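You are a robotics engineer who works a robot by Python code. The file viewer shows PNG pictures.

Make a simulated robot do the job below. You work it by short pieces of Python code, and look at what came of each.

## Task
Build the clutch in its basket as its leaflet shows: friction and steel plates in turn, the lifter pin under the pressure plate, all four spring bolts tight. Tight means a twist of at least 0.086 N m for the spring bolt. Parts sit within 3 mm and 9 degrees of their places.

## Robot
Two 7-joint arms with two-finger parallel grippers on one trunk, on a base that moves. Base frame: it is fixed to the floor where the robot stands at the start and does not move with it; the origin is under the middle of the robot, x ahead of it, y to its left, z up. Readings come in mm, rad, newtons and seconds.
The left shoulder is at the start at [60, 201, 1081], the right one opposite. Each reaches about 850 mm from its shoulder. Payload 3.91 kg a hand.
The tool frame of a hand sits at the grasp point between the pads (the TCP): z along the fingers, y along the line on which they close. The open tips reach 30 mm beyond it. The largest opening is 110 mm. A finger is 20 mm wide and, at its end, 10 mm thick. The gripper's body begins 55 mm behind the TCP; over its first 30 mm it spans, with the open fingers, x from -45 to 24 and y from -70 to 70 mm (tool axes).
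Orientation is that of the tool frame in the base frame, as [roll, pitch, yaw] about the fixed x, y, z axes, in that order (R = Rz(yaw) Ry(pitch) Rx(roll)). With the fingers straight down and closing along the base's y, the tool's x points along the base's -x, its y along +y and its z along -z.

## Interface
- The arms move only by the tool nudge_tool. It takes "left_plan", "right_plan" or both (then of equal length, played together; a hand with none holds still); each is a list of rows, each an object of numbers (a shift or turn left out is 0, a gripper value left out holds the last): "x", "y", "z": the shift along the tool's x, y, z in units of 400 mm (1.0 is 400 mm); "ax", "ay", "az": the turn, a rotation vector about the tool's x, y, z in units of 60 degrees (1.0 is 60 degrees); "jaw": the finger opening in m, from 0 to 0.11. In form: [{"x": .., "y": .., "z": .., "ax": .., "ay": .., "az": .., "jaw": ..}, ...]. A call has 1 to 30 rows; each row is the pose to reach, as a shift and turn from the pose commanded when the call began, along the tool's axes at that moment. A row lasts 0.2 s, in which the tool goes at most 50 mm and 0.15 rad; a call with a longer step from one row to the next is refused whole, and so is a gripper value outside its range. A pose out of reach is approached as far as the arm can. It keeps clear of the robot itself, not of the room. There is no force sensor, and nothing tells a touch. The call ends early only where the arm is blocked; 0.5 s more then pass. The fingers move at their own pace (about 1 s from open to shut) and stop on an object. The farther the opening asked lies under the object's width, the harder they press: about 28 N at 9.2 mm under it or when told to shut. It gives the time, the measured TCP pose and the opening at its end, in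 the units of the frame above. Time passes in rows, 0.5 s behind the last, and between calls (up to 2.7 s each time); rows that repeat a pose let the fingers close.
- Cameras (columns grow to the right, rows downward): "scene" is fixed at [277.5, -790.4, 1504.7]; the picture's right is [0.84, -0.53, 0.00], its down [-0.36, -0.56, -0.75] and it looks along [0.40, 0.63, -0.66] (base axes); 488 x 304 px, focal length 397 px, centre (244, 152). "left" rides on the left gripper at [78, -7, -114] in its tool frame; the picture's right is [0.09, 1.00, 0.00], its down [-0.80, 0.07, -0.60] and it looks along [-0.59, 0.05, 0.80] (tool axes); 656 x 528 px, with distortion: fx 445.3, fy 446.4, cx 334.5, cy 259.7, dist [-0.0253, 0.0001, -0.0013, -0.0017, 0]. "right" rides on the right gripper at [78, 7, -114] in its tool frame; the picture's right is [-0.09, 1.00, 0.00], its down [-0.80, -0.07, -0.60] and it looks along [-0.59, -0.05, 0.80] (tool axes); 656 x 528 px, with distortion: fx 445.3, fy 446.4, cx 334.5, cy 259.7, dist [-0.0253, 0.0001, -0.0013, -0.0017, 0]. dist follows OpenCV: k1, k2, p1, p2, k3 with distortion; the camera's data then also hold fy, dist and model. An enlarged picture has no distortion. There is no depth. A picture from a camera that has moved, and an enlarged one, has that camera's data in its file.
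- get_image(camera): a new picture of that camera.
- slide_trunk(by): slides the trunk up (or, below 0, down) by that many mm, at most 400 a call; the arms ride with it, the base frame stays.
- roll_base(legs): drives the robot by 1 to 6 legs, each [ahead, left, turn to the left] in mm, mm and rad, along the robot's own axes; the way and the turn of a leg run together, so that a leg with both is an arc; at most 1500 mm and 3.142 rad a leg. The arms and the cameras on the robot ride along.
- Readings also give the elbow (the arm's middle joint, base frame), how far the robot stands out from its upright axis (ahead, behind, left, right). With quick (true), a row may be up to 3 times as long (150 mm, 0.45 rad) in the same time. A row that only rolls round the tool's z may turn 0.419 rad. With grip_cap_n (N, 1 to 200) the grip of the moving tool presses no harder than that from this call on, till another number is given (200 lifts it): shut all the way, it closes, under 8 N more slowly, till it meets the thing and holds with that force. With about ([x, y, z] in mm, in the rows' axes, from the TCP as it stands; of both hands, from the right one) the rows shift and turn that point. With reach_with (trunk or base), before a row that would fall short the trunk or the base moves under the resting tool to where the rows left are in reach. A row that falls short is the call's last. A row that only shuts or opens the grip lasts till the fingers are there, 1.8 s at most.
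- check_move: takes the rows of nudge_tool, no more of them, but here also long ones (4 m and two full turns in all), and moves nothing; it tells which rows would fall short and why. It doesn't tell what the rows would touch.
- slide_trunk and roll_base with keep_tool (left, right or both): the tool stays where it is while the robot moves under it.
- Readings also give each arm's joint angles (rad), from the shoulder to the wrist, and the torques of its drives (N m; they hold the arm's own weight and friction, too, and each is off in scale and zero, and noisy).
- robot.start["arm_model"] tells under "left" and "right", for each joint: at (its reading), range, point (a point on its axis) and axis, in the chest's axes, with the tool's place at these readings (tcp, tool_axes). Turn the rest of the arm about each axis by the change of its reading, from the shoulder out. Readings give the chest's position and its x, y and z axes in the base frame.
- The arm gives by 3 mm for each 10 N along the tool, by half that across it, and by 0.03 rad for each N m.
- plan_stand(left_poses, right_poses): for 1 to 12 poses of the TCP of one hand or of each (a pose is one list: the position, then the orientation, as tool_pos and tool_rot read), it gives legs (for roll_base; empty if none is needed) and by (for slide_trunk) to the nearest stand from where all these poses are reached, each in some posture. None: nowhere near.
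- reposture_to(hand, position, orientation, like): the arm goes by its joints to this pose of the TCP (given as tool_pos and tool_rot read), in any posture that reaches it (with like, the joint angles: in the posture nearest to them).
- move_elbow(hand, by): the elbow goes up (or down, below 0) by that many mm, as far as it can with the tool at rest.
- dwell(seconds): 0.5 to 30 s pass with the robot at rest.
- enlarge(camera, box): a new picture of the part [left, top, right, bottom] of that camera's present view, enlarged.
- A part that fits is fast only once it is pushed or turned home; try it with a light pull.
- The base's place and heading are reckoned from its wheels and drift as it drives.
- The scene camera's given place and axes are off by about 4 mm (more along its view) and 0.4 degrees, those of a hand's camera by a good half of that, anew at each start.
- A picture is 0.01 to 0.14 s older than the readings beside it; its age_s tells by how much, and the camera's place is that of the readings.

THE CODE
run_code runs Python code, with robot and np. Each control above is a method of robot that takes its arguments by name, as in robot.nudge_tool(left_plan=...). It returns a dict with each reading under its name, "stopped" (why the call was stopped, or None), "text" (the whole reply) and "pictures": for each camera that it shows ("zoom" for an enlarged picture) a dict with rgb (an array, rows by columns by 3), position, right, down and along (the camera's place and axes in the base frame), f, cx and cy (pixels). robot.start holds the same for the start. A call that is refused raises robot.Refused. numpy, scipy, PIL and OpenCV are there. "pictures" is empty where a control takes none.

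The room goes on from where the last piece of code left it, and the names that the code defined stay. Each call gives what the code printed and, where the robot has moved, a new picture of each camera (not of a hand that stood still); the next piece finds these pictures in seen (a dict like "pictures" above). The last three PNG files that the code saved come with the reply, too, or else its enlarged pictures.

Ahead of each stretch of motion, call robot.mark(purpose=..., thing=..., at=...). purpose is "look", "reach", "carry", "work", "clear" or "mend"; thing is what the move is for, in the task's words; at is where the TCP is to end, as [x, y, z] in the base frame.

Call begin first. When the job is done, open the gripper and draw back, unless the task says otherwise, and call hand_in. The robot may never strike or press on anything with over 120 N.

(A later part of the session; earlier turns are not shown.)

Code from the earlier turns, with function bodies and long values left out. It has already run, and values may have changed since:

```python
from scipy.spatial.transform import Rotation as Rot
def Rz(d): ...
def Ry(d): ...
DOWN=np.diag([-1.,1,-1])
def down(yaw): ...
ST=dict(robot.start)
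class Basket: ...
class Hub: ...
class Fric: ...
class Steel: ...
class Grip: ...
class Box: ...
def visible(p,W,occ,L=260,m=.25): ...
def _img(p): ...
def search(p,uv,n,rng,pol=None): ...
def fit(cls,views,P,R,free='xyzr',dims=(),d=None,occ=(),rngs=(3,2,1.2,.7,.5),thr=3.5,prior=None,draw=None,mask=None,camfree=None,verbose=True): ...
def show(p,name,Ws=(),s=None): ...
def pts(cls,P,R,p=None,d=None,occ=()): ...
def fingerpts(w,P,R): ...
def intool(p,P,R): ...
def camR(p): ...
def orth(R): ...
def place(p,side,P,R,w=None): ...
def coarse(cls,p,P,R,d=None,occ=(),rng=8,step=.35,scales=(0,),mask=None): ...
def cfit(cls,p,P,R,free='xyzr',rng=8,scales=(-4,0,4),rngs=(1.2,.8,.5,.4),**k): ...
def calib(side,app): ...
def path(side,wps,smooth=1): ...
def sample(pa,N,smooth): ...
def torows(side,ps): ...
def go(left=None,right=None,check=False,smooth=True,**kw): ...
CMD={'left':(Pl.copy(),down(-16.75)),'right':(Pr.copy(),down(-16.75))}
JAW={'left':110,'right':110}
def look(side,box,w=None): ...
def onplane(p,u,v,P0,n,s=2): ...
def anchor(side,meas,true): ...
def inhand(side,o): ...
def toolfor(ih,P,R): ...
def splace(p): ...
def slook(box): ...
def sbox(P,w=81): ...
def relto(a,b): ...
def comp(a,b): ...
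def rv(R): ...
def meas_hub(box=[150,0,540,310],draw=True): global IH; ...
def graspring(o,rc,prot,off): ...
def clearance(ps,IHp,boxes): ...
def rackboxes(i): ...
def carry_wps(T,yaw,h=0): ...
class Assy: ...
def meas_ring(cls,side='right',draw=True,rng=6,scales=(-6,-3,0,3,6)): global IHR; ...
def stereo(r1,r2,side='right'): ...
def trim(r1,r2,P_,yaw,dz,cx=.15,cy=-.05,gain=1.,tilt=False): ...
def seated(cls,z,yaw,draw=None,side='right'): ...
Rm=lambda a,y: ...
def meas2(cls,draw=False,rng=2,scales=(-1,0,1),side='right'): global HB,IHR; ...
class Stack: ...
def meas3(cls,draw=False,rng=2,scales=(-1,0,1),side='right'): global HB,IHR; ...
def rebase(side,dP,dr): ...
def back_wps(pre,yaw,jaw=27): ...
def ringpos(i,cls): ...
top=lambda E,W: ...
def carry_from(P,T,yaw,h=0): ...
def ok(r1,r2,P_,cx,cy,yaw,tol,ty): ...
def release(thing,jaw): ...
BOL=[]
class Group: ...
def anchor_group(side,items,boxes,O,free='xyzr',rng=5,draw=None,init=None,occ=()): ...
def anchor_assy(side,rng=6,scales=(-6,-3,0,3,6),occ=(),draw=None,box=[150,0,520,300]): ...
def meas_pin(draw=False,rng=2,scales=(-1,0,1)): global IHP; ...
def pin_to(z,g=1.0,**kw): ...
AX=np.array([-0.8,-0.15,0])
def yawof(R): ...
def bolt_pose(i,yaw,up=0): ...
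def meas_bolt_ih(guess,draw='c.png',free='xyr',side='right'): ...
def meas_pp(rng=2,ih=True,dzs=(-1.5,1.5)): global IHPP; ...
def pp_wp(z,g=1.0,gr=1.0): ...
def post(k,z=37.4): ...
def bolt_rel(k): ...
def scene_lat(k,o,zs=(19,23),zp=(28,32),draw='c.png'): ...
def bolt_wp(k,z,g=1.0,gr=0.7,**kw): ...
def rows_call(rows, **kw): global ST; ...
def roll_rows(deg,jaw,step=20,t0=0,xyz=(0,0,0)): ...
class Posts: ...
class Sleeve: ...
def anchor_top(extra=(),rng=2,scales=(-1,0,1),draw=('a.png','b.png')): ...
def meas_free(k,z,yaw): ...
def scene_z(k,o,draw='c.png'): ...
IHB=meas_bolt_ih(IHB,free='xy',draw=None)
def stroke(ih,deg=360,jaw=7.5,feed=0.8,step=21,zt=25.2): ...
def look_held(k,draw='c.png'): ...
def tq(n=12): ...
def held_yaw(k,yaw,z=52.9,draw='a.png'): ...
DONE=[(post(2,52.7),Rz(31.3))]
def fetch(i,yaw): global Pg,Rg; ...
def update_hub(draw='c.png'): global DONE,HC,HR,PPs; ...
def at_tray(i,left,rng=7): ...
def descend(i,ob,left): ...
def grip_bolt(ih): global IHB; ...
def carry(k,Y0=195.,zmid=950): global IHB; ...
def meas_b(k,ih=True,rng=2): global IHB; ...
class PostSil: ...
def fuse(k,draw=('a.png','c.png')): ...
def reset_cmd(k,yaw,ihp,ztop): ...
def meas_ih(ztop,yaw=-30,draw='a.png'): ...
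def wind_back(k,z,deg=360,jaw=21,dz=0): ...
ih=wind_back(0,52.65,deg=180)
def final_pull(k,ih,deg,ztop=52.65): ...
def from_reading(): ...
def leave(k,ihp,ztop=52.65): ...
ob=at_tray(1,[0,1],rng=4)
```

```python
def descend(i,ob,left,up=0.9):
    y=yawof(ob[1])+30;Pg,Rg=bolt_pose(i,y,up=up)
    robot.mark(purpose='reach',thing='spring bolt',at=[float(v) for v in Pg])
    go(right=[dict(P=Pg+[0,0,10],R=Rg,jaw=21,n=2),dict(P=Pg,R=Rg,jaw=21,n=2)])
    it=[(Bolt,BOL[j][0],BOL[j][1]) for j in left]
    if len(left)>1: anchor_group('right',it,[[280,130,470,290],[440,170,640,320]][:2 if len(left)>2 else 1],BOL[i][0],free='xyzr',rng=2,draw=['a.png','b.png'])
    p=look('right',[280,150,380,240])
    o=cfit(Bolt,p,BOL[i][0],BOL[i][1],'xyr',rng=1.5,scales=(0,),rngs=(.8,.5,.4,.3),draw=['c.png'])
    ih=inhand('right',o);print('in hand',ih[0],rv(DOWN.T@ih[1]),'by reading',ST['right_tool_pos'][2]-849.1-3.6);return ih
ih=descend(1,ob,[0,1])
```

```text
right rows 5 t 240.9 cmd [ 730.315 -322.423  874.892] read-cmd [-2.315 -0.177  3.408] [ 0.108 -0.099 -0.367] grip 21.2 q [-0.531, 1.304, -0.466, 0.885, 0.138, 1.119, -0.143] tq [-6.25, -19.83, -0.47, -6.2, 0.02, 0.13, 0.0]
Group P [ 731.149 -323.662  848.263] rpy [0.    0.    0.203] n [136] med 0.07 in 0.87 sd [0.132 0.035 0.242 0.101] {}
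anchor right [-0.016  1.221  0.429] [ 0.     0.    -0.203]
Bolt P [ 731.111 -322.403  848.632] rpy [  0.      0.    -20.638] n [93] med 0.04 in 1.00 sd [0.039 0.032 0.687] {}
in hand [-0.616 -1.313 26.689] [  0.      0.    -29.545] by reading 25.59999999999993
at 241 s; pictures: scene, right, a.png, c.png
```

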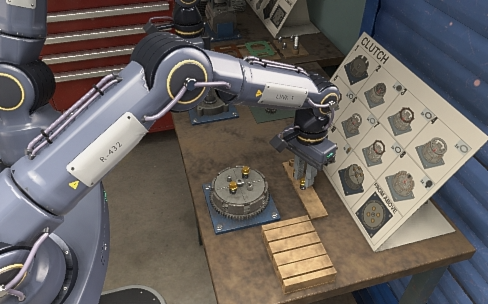

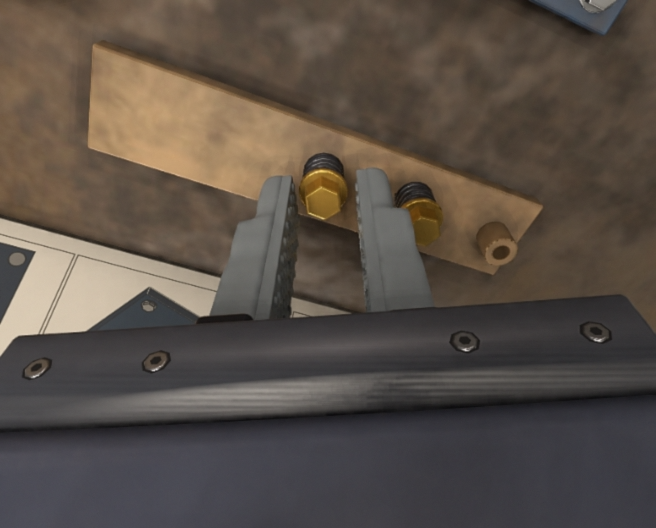

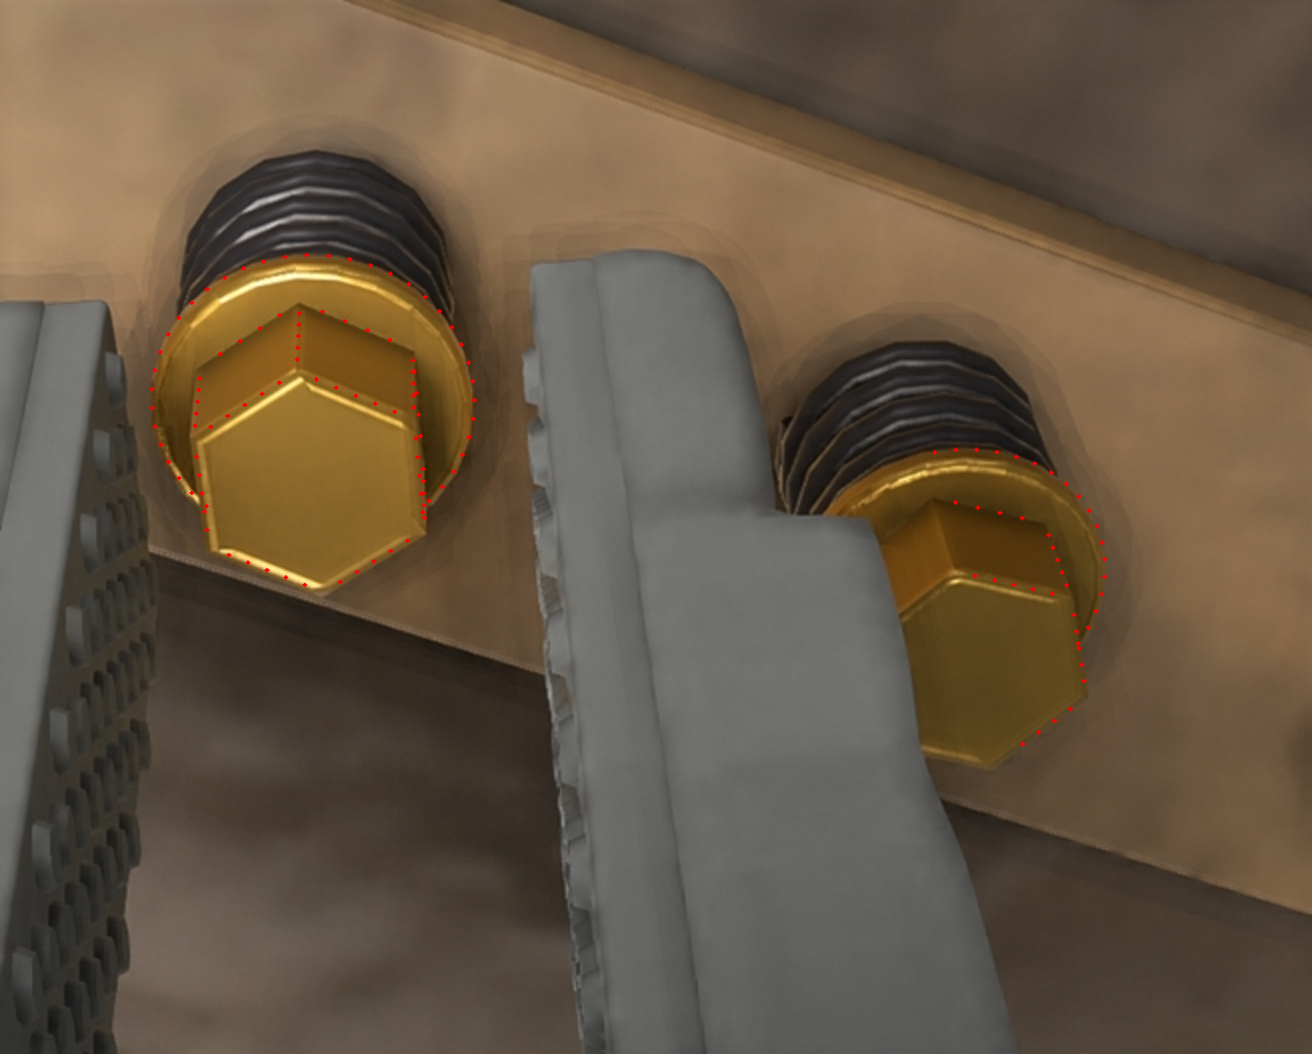

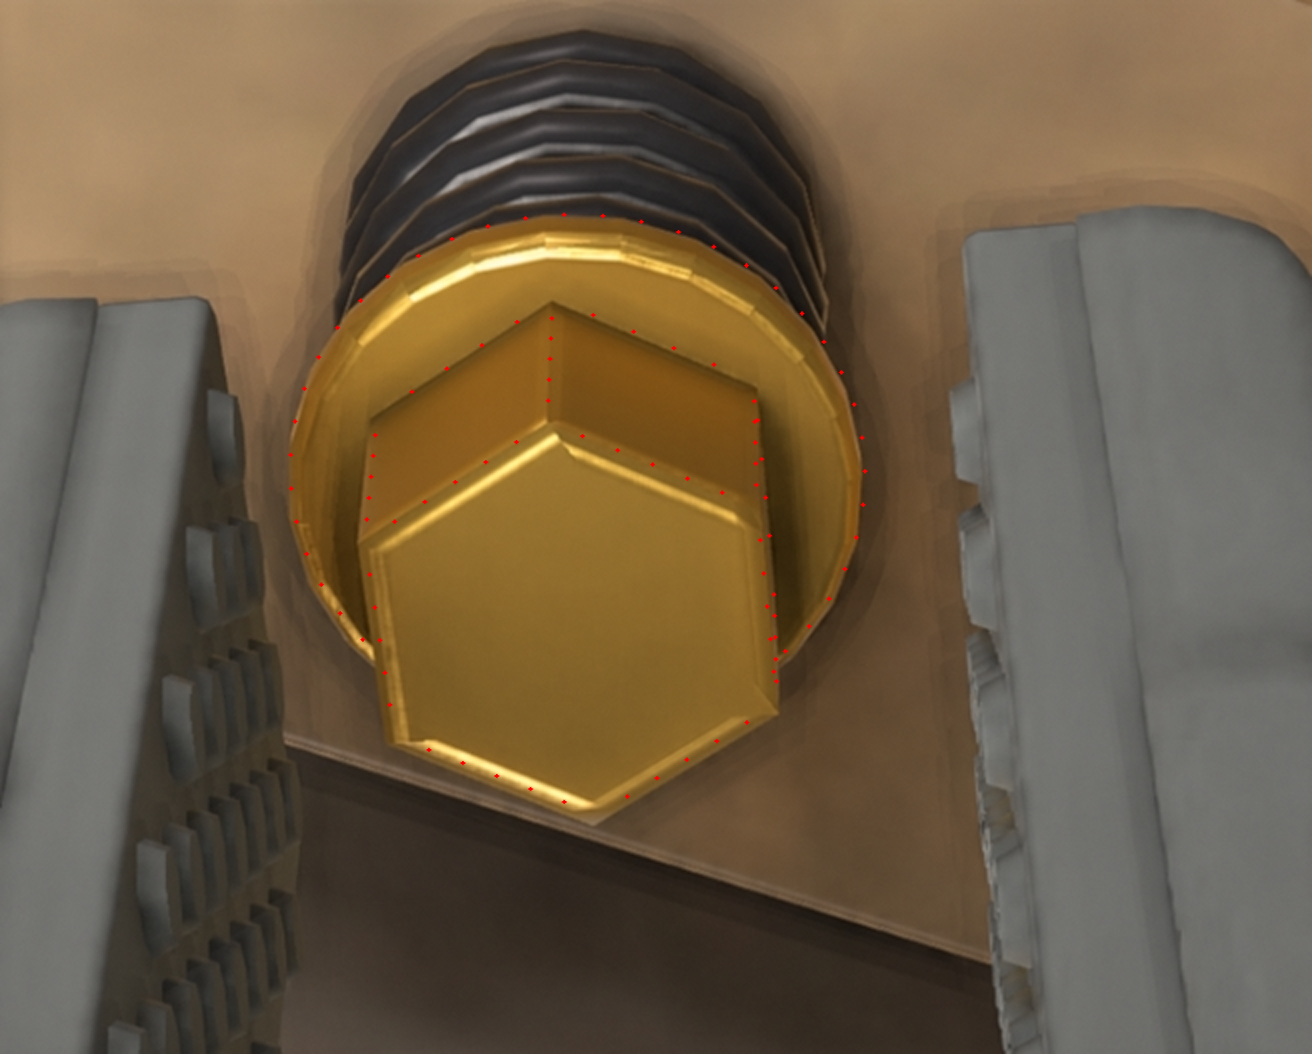

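```python
def grip_bolt(ih,z=None):
    global IHB
    dy=0.7*(ih[0][1]-AX[1]) if abs(ih[0][1]-AX[1])>0.6 else 0
    rows_call(([(0,dy,0,0,17)] if dy else [])+[(0,dy,0,0,4)])
    IHB=meas_bolt_ih((np.array([ih[0][0],0,z or ih[0][2]]),DOWN.T@Rz(-30)),free='xy')
grip_bolt(ih,26.2)
assert 10<ST['right_grip_width']<12.2
carry(3,Y0=198.)
e,o=meas_b(3,rng=4);e,o=fuse(3)
```

```text
t 241.6 stopped None pos [728.6, -322.9, 878.4] rot err [ 0.212 -0.025 -0.164] grip 11.3 q [-0.527, 1.306, -0.466, 0.88, 0.138, 1.122, -0.145] tq [-5.73, -19.49, -0.57, -5.18, -0.08, 0.05, 0.01]
Bolt P [ 730.833 -321.915  849.121] rpy [  0.      0.    -21.093] n [33] med 0.02 in 0.97 sd [0.054 0.083] {}
bolt in hand [-0.417  0.027 26.2  ] [ -0.   0. -30.]
Traceback (most recent call last):
  File "code160", line 8, in <module>
    carry(3,Y0=198.)
    ~~~~~^^^^^^^^^^^
  File "code145", line 11, in carry
    go(right=wr)
    ~~^^^^^^^^^^
Refused: the rows must be a list of 1 to 30 entries
at 242 s; pictures: scene, right, c.png
```

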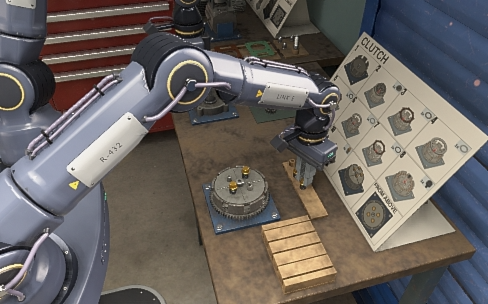

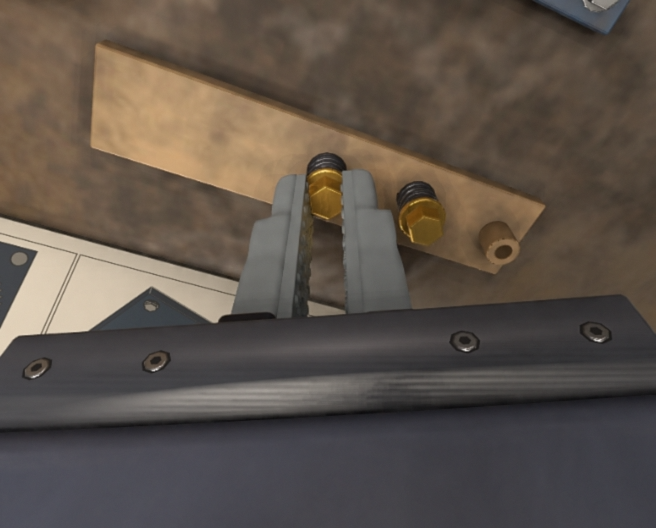

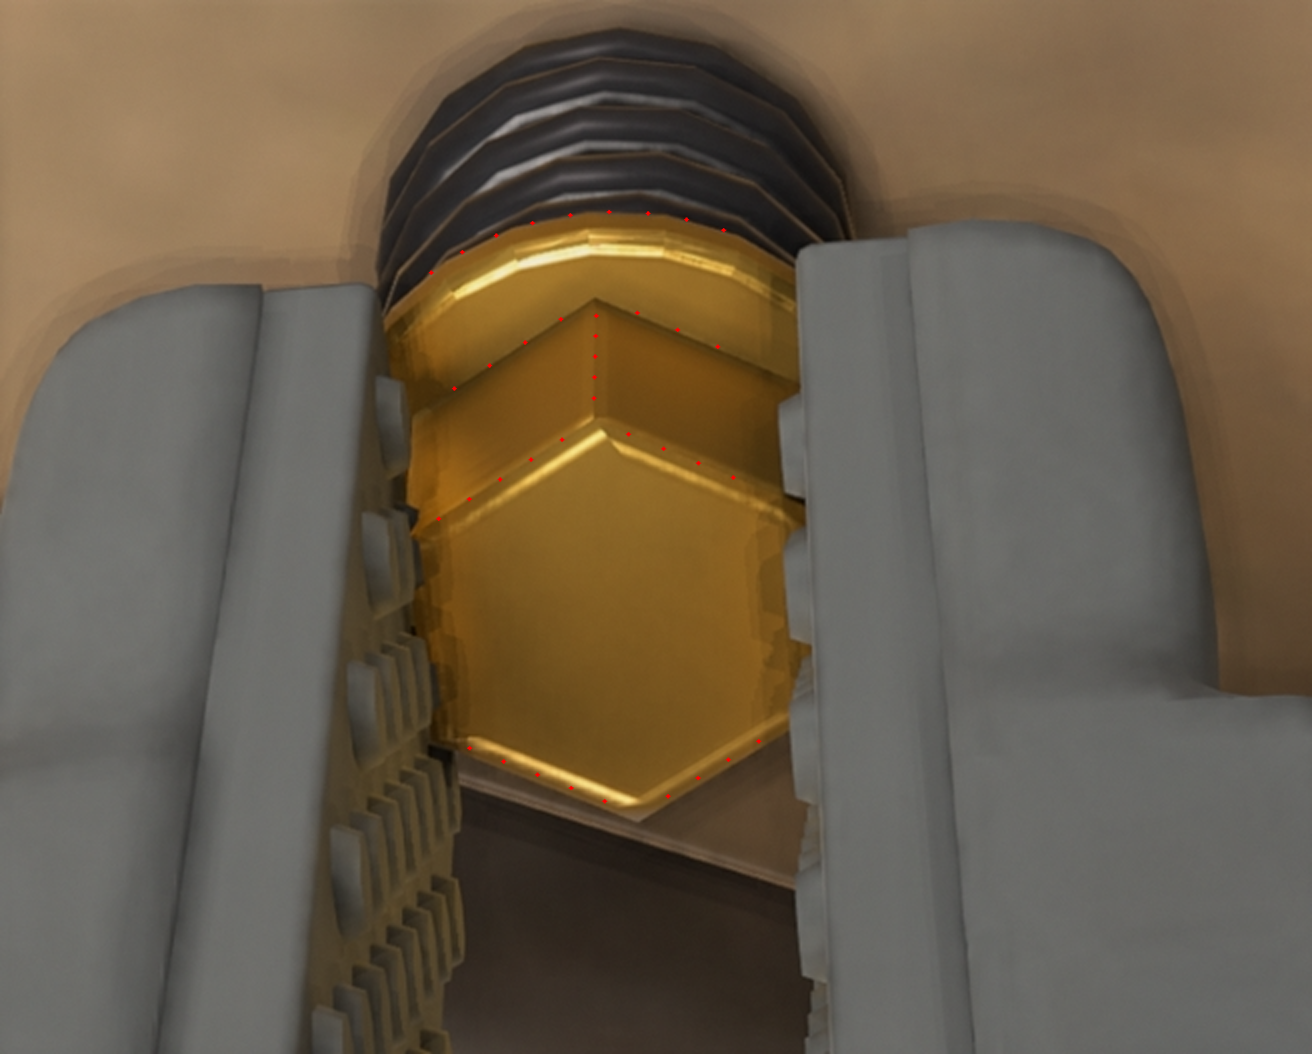

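```python
from scipy.interpolate import PchipInterpolator
def carry(k,Y0=198.,zmid=950,check=False):
    Rb=down(Y0);Pb=post(k,72.)-Rb@IHB[0];P1,R1=CMD['right'];y1=yawof(R1@DOWN.T)
    A=P1+R1@AX;B=Pb+Rb@AX;tot=Y0-y1
    n=int(np.ceil(tot/8.45))+1;w=np.ones(n);w[0]=w[-1]=.5;fy=np.r_[0,np.cumsum(w)/w.sum()]
    f=PchipInterpolator([0,.06,.15,.35,.6,.88,1],[0,0,.05,.27,.62,.96,1])(fy)
    z=PchipInterpolator([0,.06,.15,.35,.6,.86,1],[A[2]+10,A[2]+28,922,zmid,zmid+5,max(zmid,B[2]+3),B[2]])(fy)
    rows=[]
    for a,b,c in zip(f,z,fy):
        Q=A*(1-a)+B*a;Q[2]=b;rows.append((*(R1.T@(Q-A)),-tot*c,JAW['right']))
    if check: print(len(rows));print(np.round([np.r_[A+R1@np.array(r_[:3]),r_[3]] for r_ in rows],0));return
    robot.mark(purpose='carry',thing='spring bolt',at=[float(v) for v in Pb])
    rows_call(rows);print({k_:v for k_,v in ST.items() if 'allow' in k_ and 'right' in k_})
carry(3,check=True)
```

```text
25
[[ 731. -322.  885.   -0.]
 [ 731. -322.  892.   -4.]
 [ 731. -322.  905.  -12.]
 [ 729. -322.  914.  -21.]
 [ 724. -321.  922.  -29.]
 [ 719. -320.  930.  -37.]
 [ 713. -319.  938.  -45.]
 [ 706. -318.  944.  -53.]
 [ 699. -317.  949.  -62.]
 [ 692. -316.  951.  -70.]
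 [ 684. -315.  952.  -78.]
 [ 675. -313.  953.  -86.]
 [ 667. -312.  954.  -95.]
 [ 658. -311.  955. -103.]
 [ 650. -309.  955. -111.]
 [ 642. -308.  955. -119.]
 [ 634. -307.  955. -127.]
 [ 625. -306.  954. -136.]
 [ 617. -304.  953. -144.]
 [ 610. -303.  952. -152.]
 [ 605. -302.  951. -160.]
 [ 601. -302.  951. -169.]
 [ 599. -302.  950. -177.]
 [ 597. -301.  949. -185.]
 [ 597. -301.  948. -189.]]
at 242 s; pictures: none, as the robot has not moved
```

```python
carry(3)
e,o=meas_b(3,rng=4);e,o=fuse(3)
```

```text
t 247.2 stopped None pos [594.3, -302.8, 951.4] rot err [ 0.485 -0.084 -0.008] grip 11.3 q [-0.325, 0.822, 0.187, 1.559, -0.531, 1.004, -2.941] tq [-5.25, -15.78, 3.42, -4.83, 0.16, -0.06, 0.01]
{"right joints allow a turn about the tool's z of": [6.283, -0.349]}
Bolt P [ 597.033 -301.155  922.   ] rpy [  0.   0. 168.] n [39] med 0.05 in 0.98 sd [0.066 0.076] {}
bolt in hand [-0.469 -0.074 26.2  ] [ -0.  -0. -30.]
PP P [ 584.911 -278.165  876.084] rpy [ -0.317   0.016 -17.408] n [139] med 0.05 in 0.92 sd [0.041 0.031 0.13  0.119 0.109 0.184] {}
Posts P [ 584.614 -277.588  849.784] rpy [ -0.317   0.016 -17.389] n [20] med 0.03 in 1.00 sd [0.53  0.286 1.139] {}
PP rel posts [ 0.449 -0.607 26.297] -0.018262545915737123
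anchor right [ 0.238 -1.073  0.117] [ 0.297 -0.11   0.034]
bolt: top z 72.12, offset at the post (hand yaw axes) [-0.008  0.785] tilt [ 0.297 -0.109]
Bolt P [ 597.063 -301.874  922.004] rpy [ -0.314   0.045 168.034] n [45] med 0.09 in 0.91 sd [0.061 0.114] {}
along hand ray 0.31 miss [-0.194  0.227  0.083]
bolt: top z 71.89, offset at the post (hand yaw axes) [0.201 0.627] tilt [ 0.297 -0.109]
at 247 s; pictures: scene, right, b.png, c.png, a.png
```

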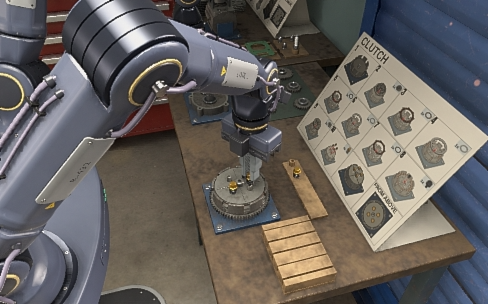

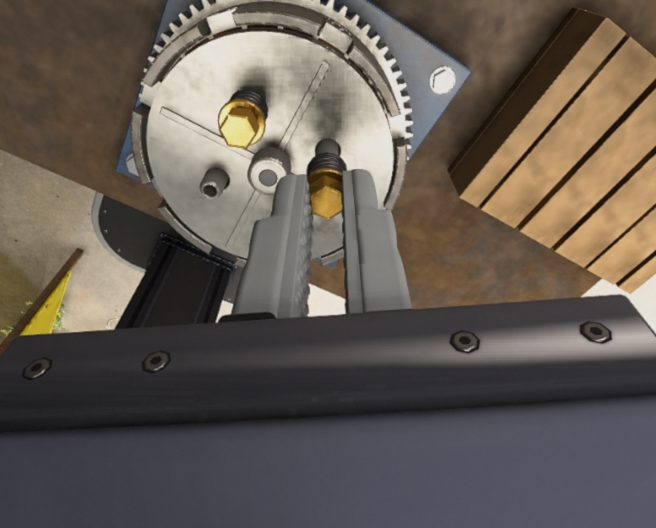

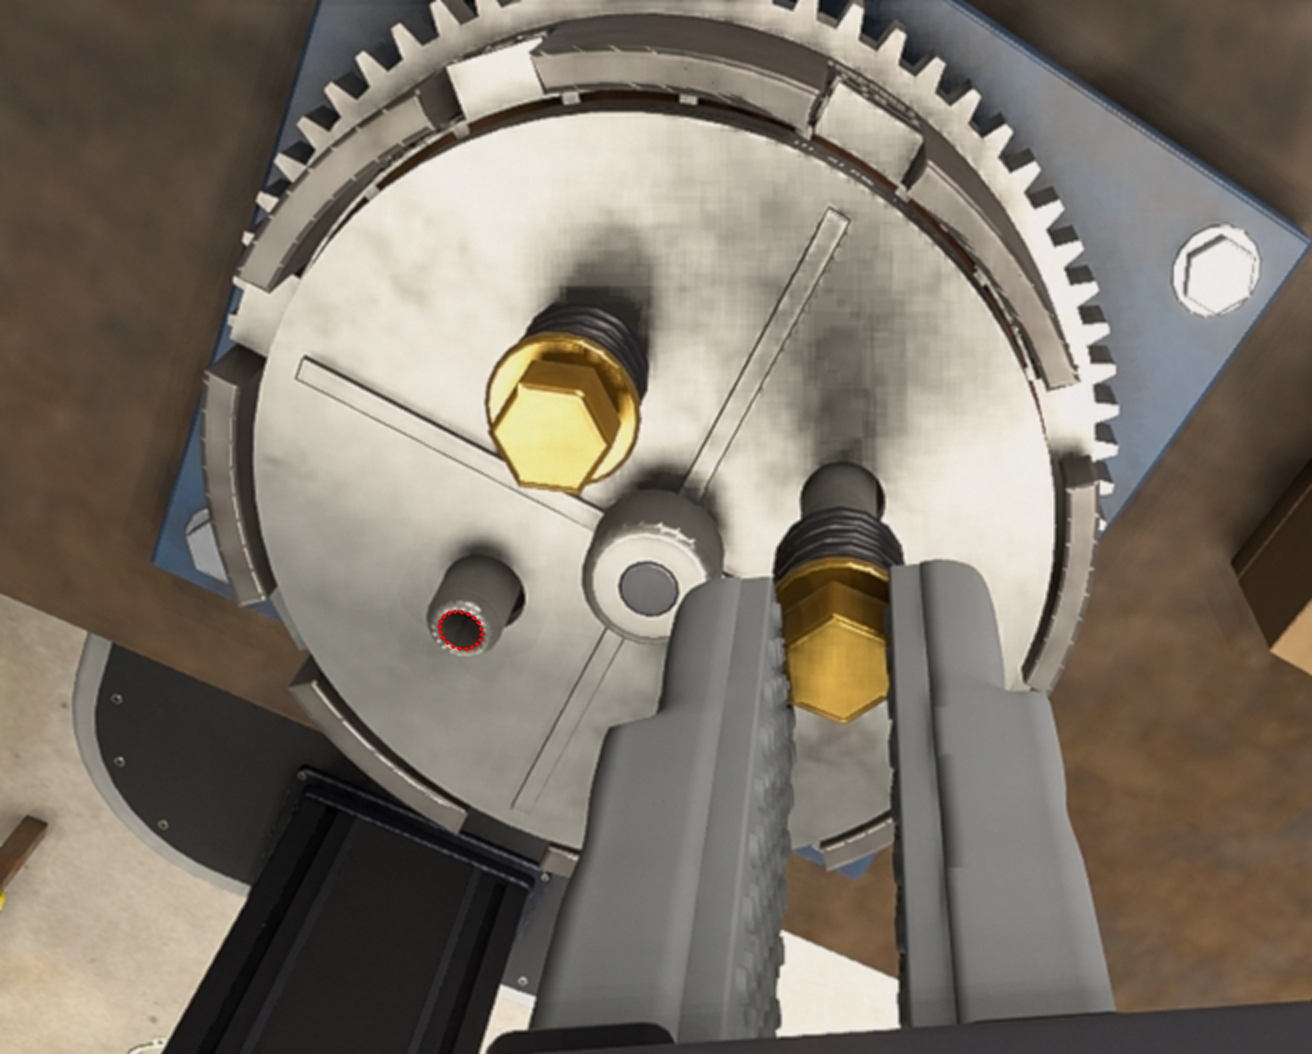

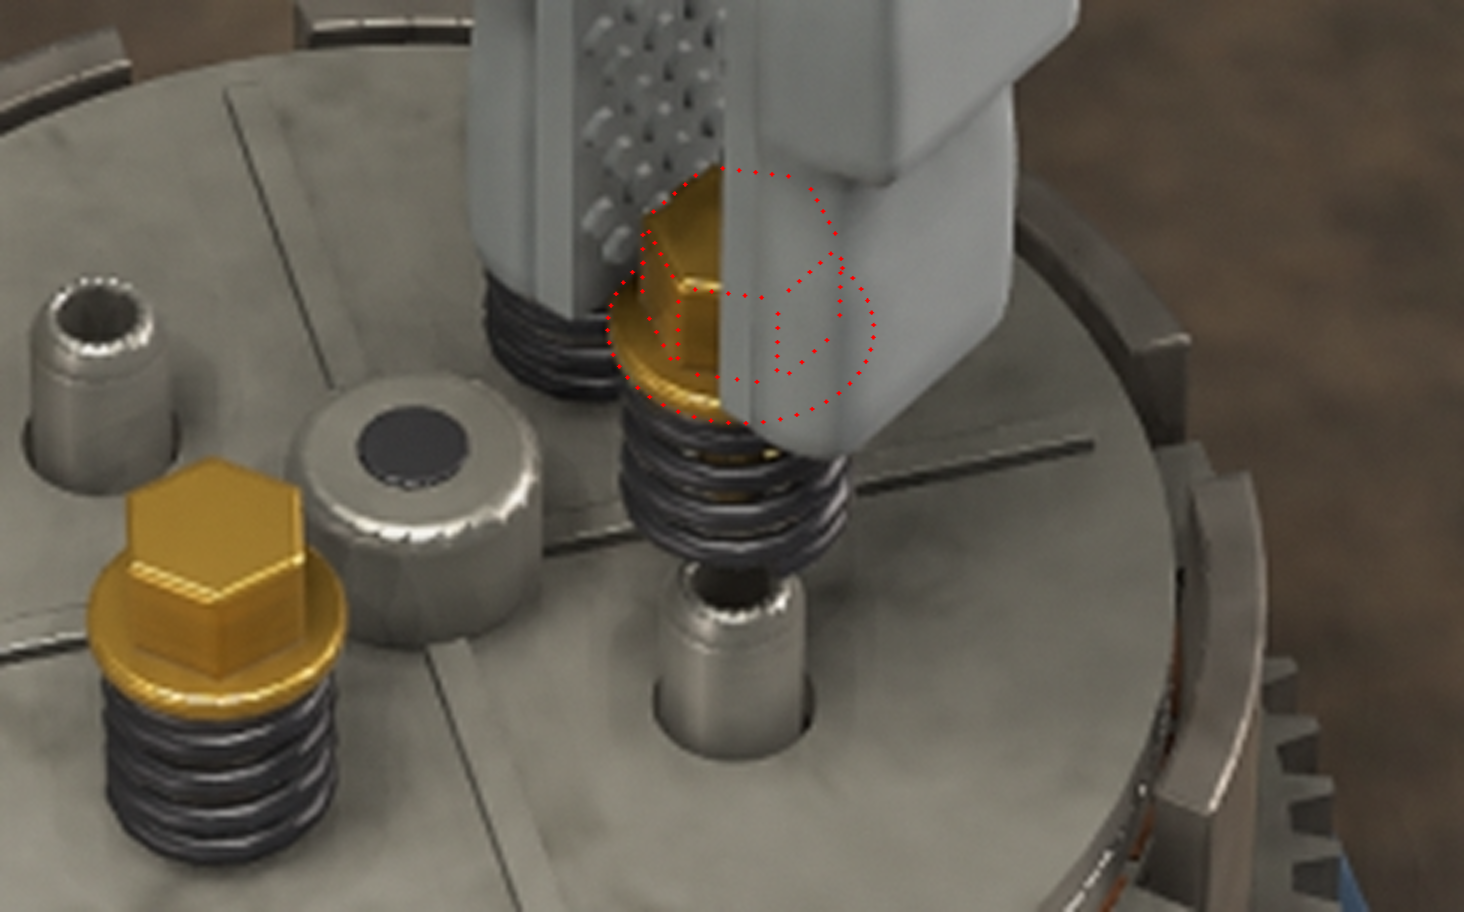

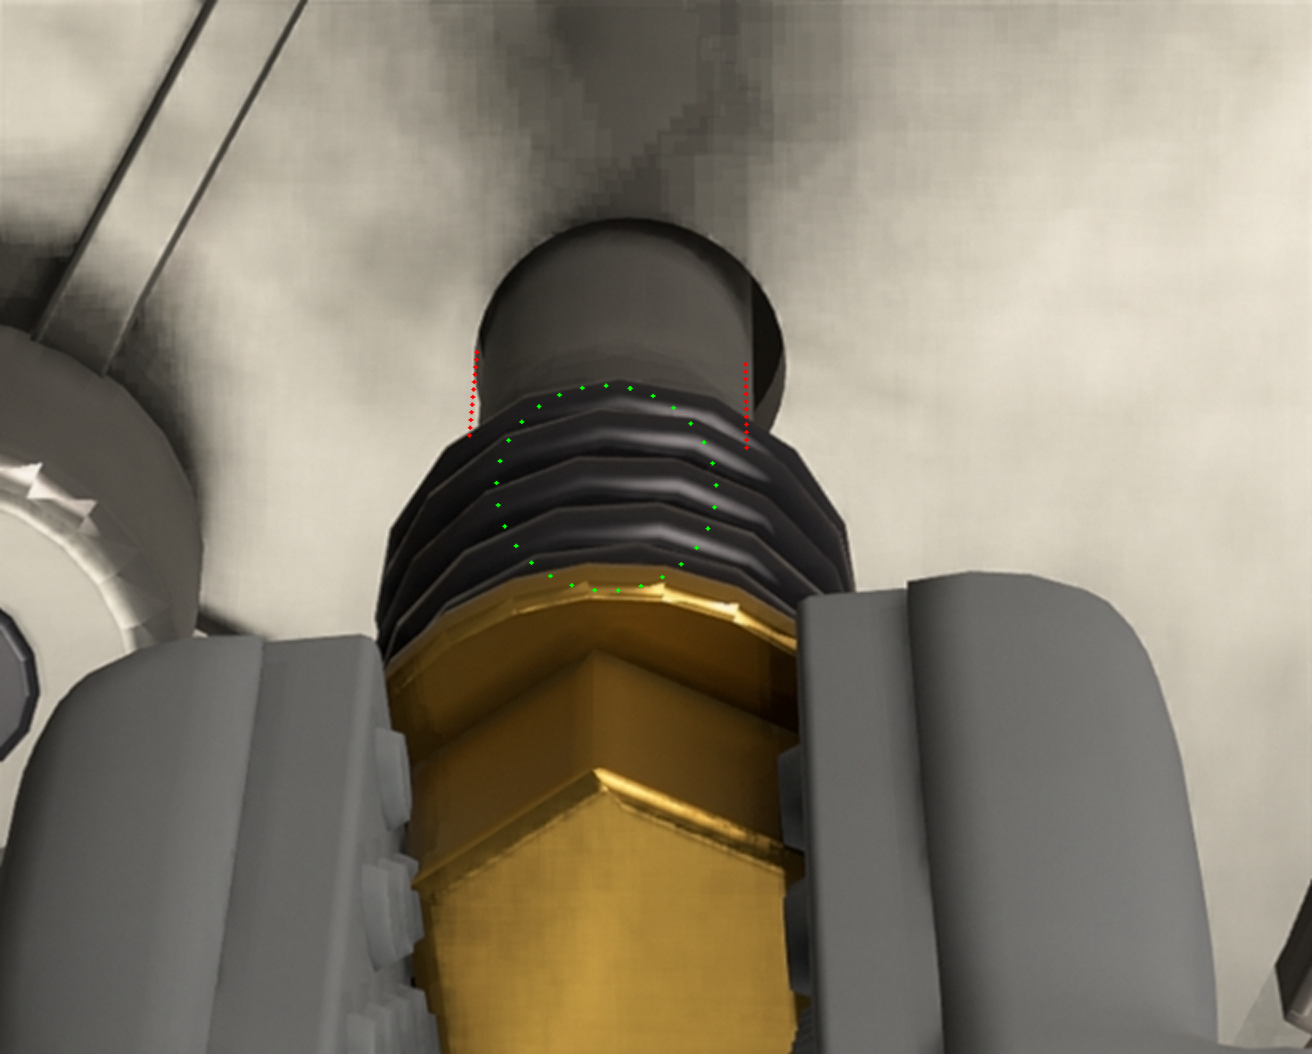

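```python
go(right=[bolt_wp(3,67,.5,.5,n=2),bolt_wp(3,60.5,.5,.5,n=2)])
e,o=meas_b(3);e,o=fuse(3)
```

```text
right rows 5 t 248.6 cmd [ 597.537 -301.614  936.7  ] read-cmd [-3.337 -0.586  4.   ] [-0.08   0.138 -0.101] grip 11.3 q [-0.326, 0.84, 0.178, 1.569, -0.545, 0.977, -2.927] tq [-5.08, -15.0, 2.8, -4.29, 0.02, 0.06, 0.08]
Bolt P [ 597.065 -301.607  910.5  ] rpy [ -0.157   0.023 168.034] n [39] med 0.07 in 1.00 sd [0.072 0.08 ] {}
bolt in hand [-0.492 -0.096 26.2  ] [  0.   0. -30.]
PP P [ 585.637 -278.888  875.511] rpy [  0.126   0.129 -17.543] n [121] med 0.05 in 0.92 sd [0.042 0.038 0.133 0.111 0.114 0.194] {}
Posts P [ 585.289 -278.132  849.211] rpy [  0.126   0.129 -17.486] n [20] med 0.05 in 0.96 sd [0.539 0.296 1.159] {}
PP rel posts [ 0.5   -0.559 26.302] -0.05703856256839936
anchor right [-0.34   0.244  0.872] [-0.159 -0.085  0.131]
bolt: top z 61.37, offset at the post (hand yaw axes) [0.345 0.104] tilt [-0.01 -0.14]
Bolt P [ 596.322 -301.502  910.997] rpy [ -0.019   0.139 168.166] n [44] med 0.11 in 0.91 sd [0.081 0.092] {}
along hand ray 0.73 miss [-0.094  0.109  0.039]
bolt: top z 60.75, offset at the post (hand yaw axes) [ 0.73  -0.005] tilt [-0.01 -0.14]
at 249 s; pictures: scene, right, b.png, c.png, a.png
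```

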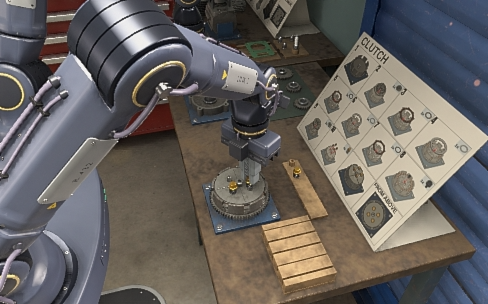

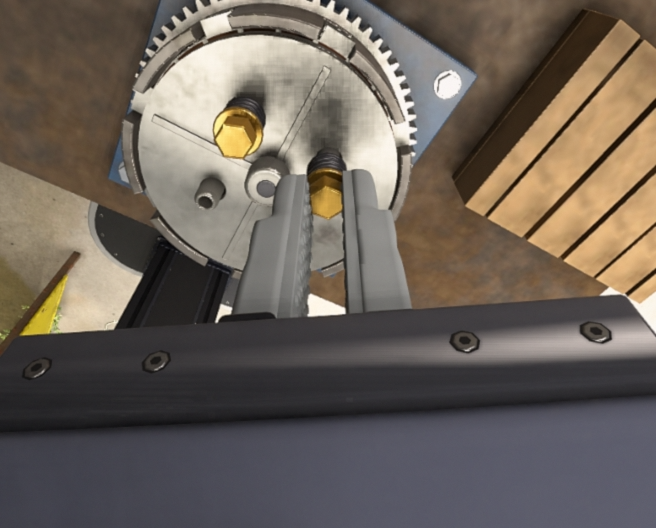

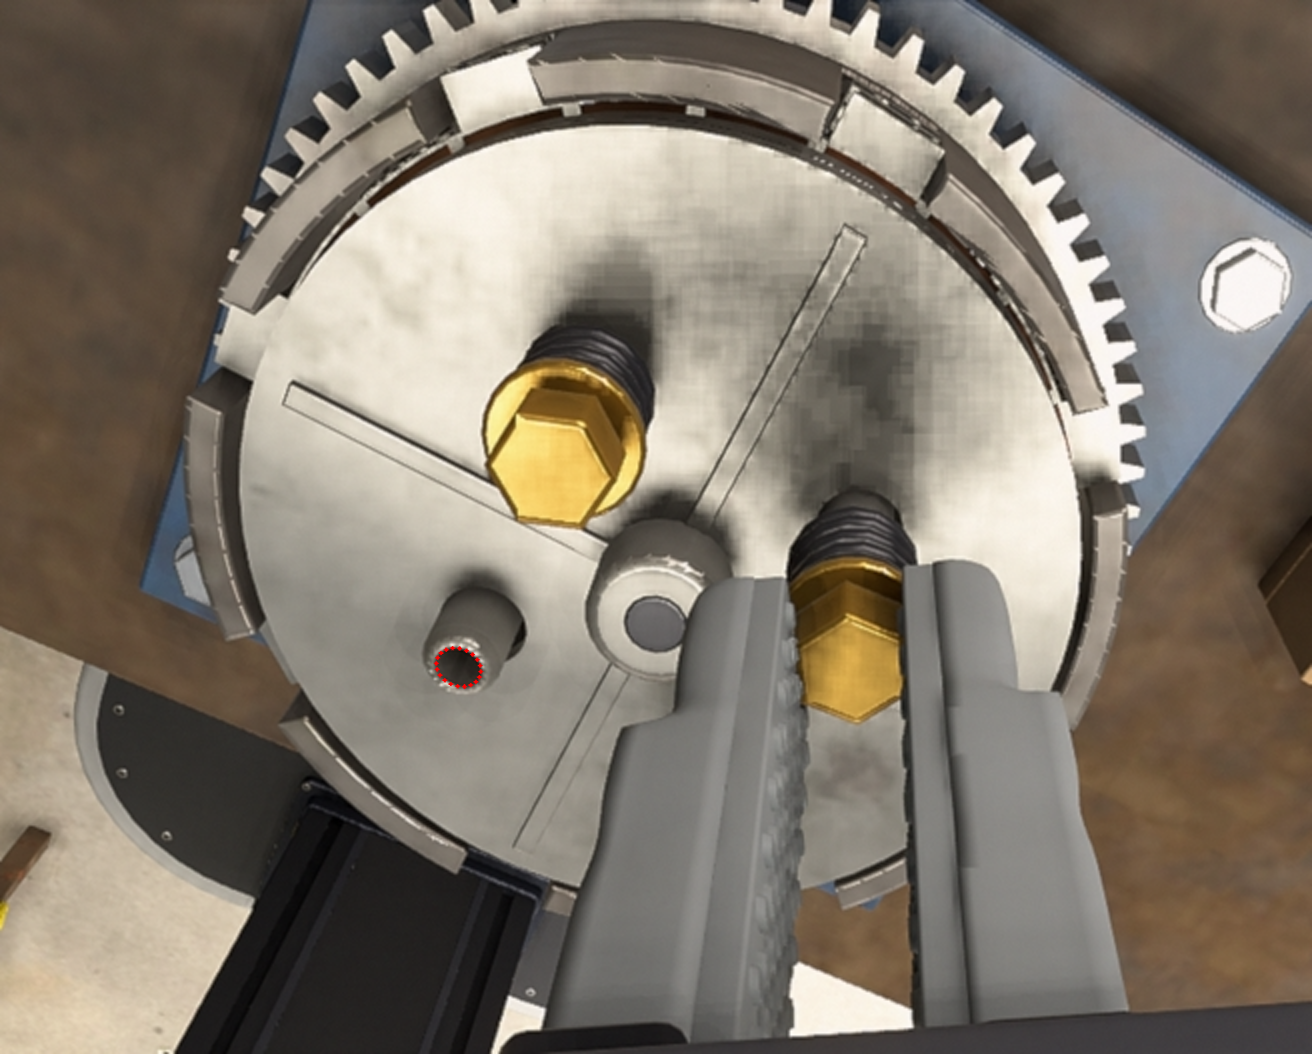

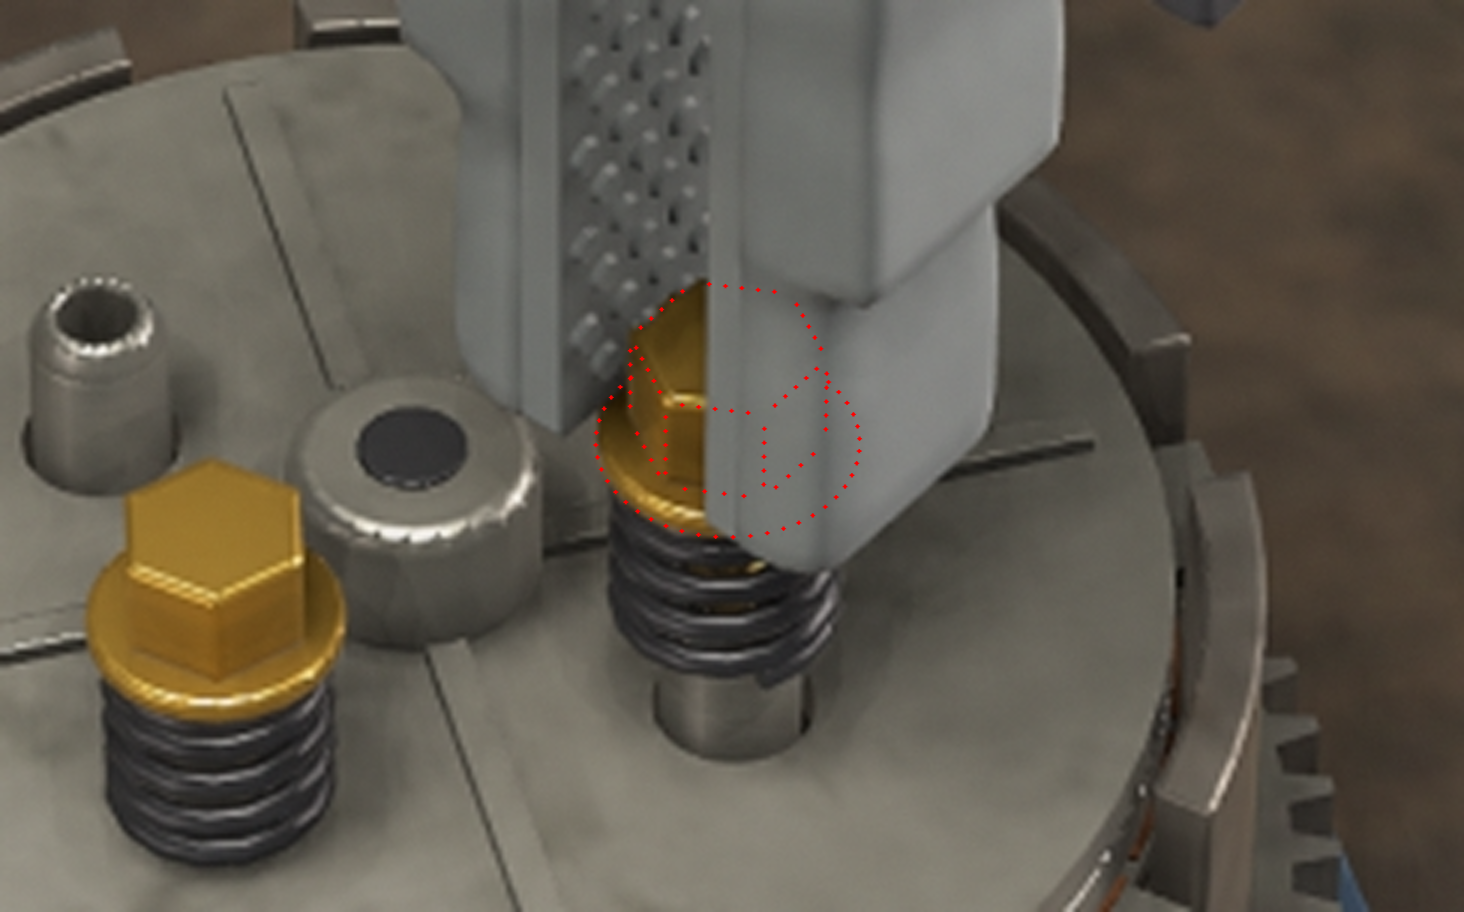

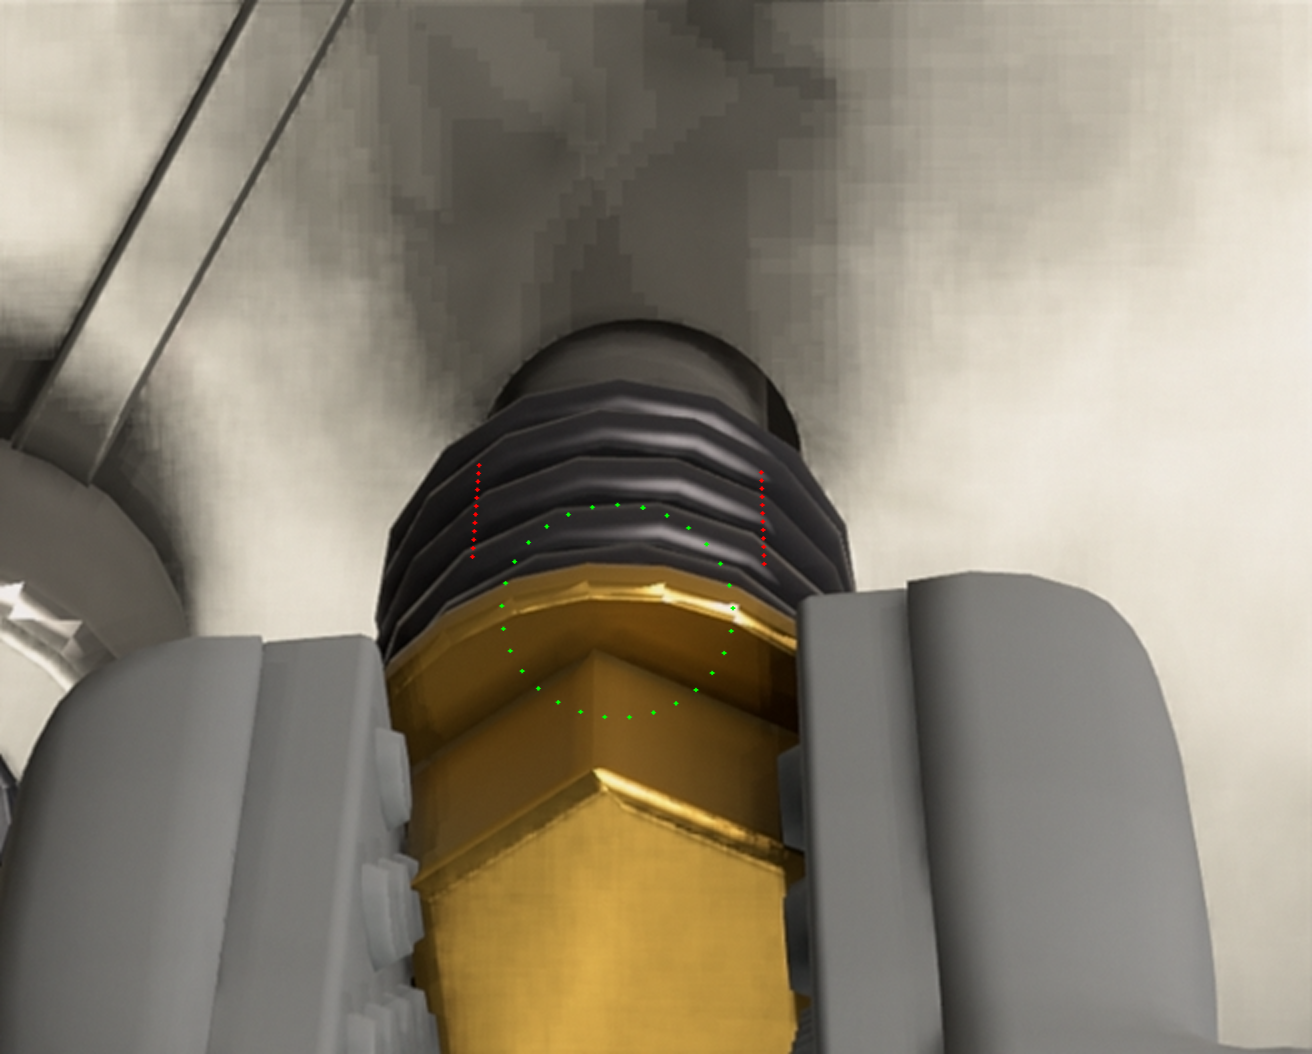

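```python
print(ST['right_joint torques'] if 'right_joint torques' in ST else ST.keys())
robot.mark(purpose='carry',thing='spring bolt',at=[float(v) for v in post(3,56.3+26)])
go(right=[bolt_wp(3,58.5,.65,0,n=1),bolt_wp(3,54.3,.65,0,n=2)])
print(ST['right_joint torques'],ST['right_tool_pos'])
scene_z(3,comp(CMD['right'],IHB))
```

```text
[-5.08, -15.0, 2.8, -4.29, 0.02, 0.06, 0.08]
right rows 4 t 249.5 cmd [ 597.249 -301.242  930.501] read-cmd [-4.049 -0.958  6.699] [ 0.062  0.277 -0.232] grip 11.3 q [-0.325, 0.852, 0.176, 1.564, -0.548, 0.972, -2.925] tq [-4.95, -11.63, 2.97, -3.53, 0.2, -0.36, 0.09]
[-4.95, -11.63, 2.97, -3.53, 0.2, -0.36, 0.09] [593.2, -302.2, 937.2]
Bolt P [ 597.708 -301.174  905.161] rpy [ -0.028   0.137 164.415] n [26] med 0.06 in 0.90 sd [0.067 0.172 1.707] {}
scene: top z 55.54 lateral [ 0.386 -0.256] yaw 164.4
at 250 s; pictures: scene, right, c.png
```

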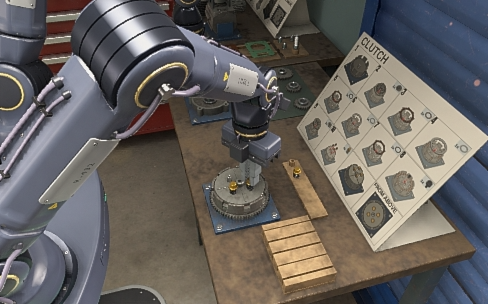

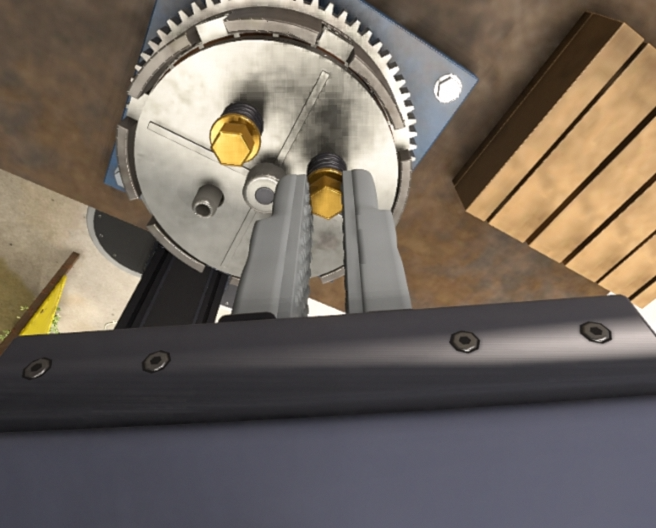

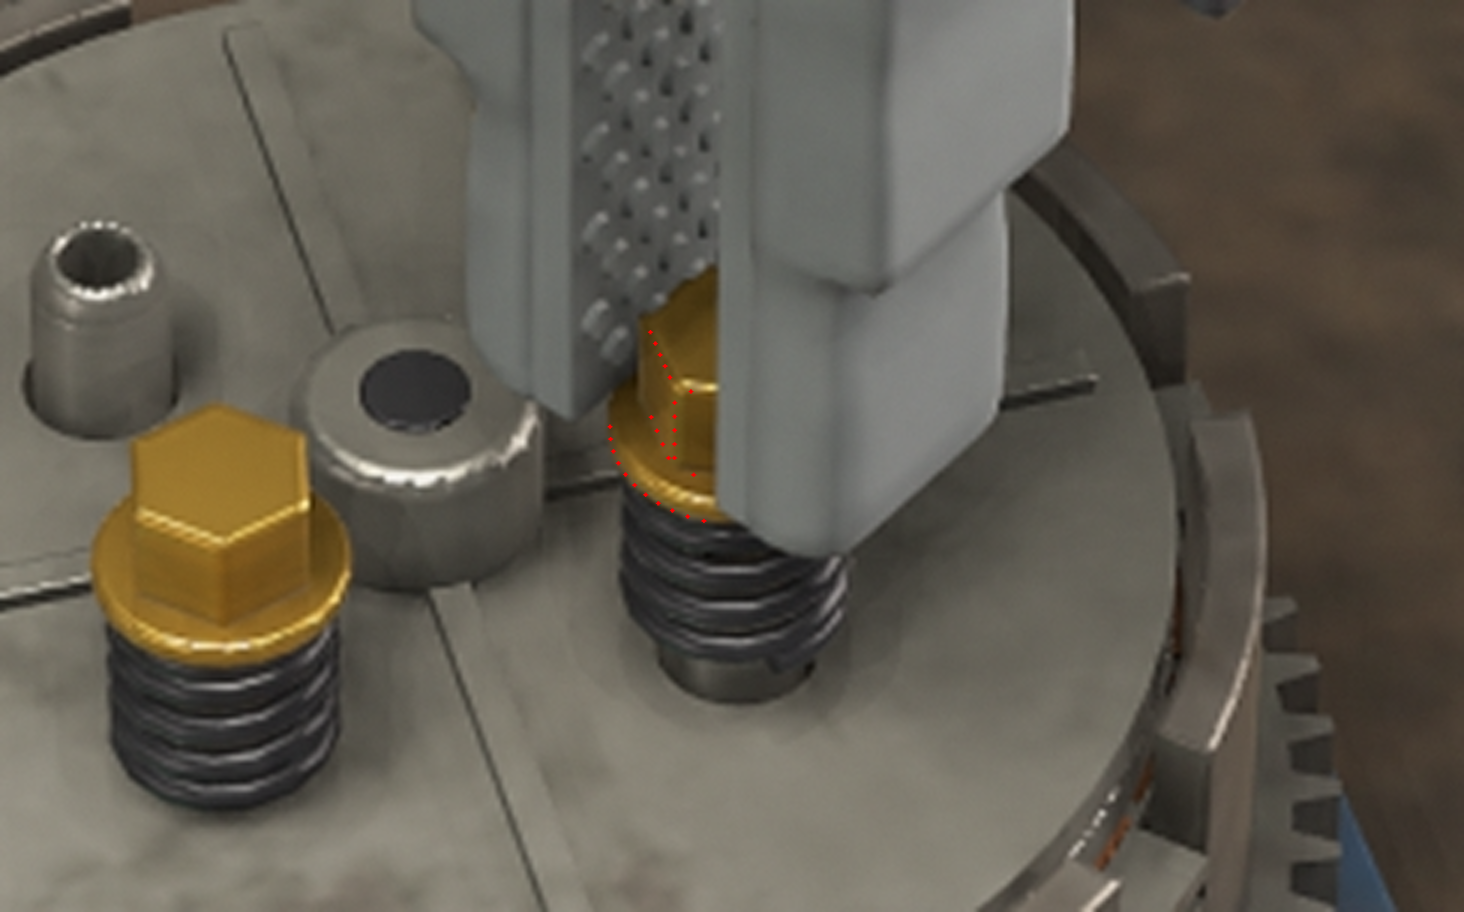

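```python
e=meas_b(3,rng=3)
print(ST['right_tool_pos'][2]-850-3.3-IHB[0][2], yawof(CMD['right'][1]@DOWN.T), IHB[0])
```

```text
Bolt P [ 596.835 -301.308  904.3  ] rpy [ -0.019   0.139 168.166] n [39] med 0.06 in 1.00 sd [0.075 0.079] {}
bolt in hand [-0.473 -0.09  26.2  ] [  0.   0. -30.]
PP P [ 584.597 -278.695  873.652] rpy [  0.356   0.255 -16.954] n [96] med 0.05 in 0.93 sd [0.048 0.038 0.136 0.111 0.115 0.307] {}
Posts P [ 584.209 -277.822  847.352] rpy [  0.357   0.255 -16.895] n [20] med 0.06 in 1.00 sd [0.539 0.303 1.165] {}
PP rel posts [ 0.507 -0.559 26.306] -0.05951712276458866
anchor right [0.429 0.166 2.847] [-0.416 -0.139 -0.459]
bolt: top z 57.15, offset at the post (hand yaw axes) [-0.226  0.344] tilt [-0.427 -0.277]
57.699944787249876 -162.2921785722021 [-0.473 -0.09  26.2  ]
at 250 s; pictures: a.png, b.png
```

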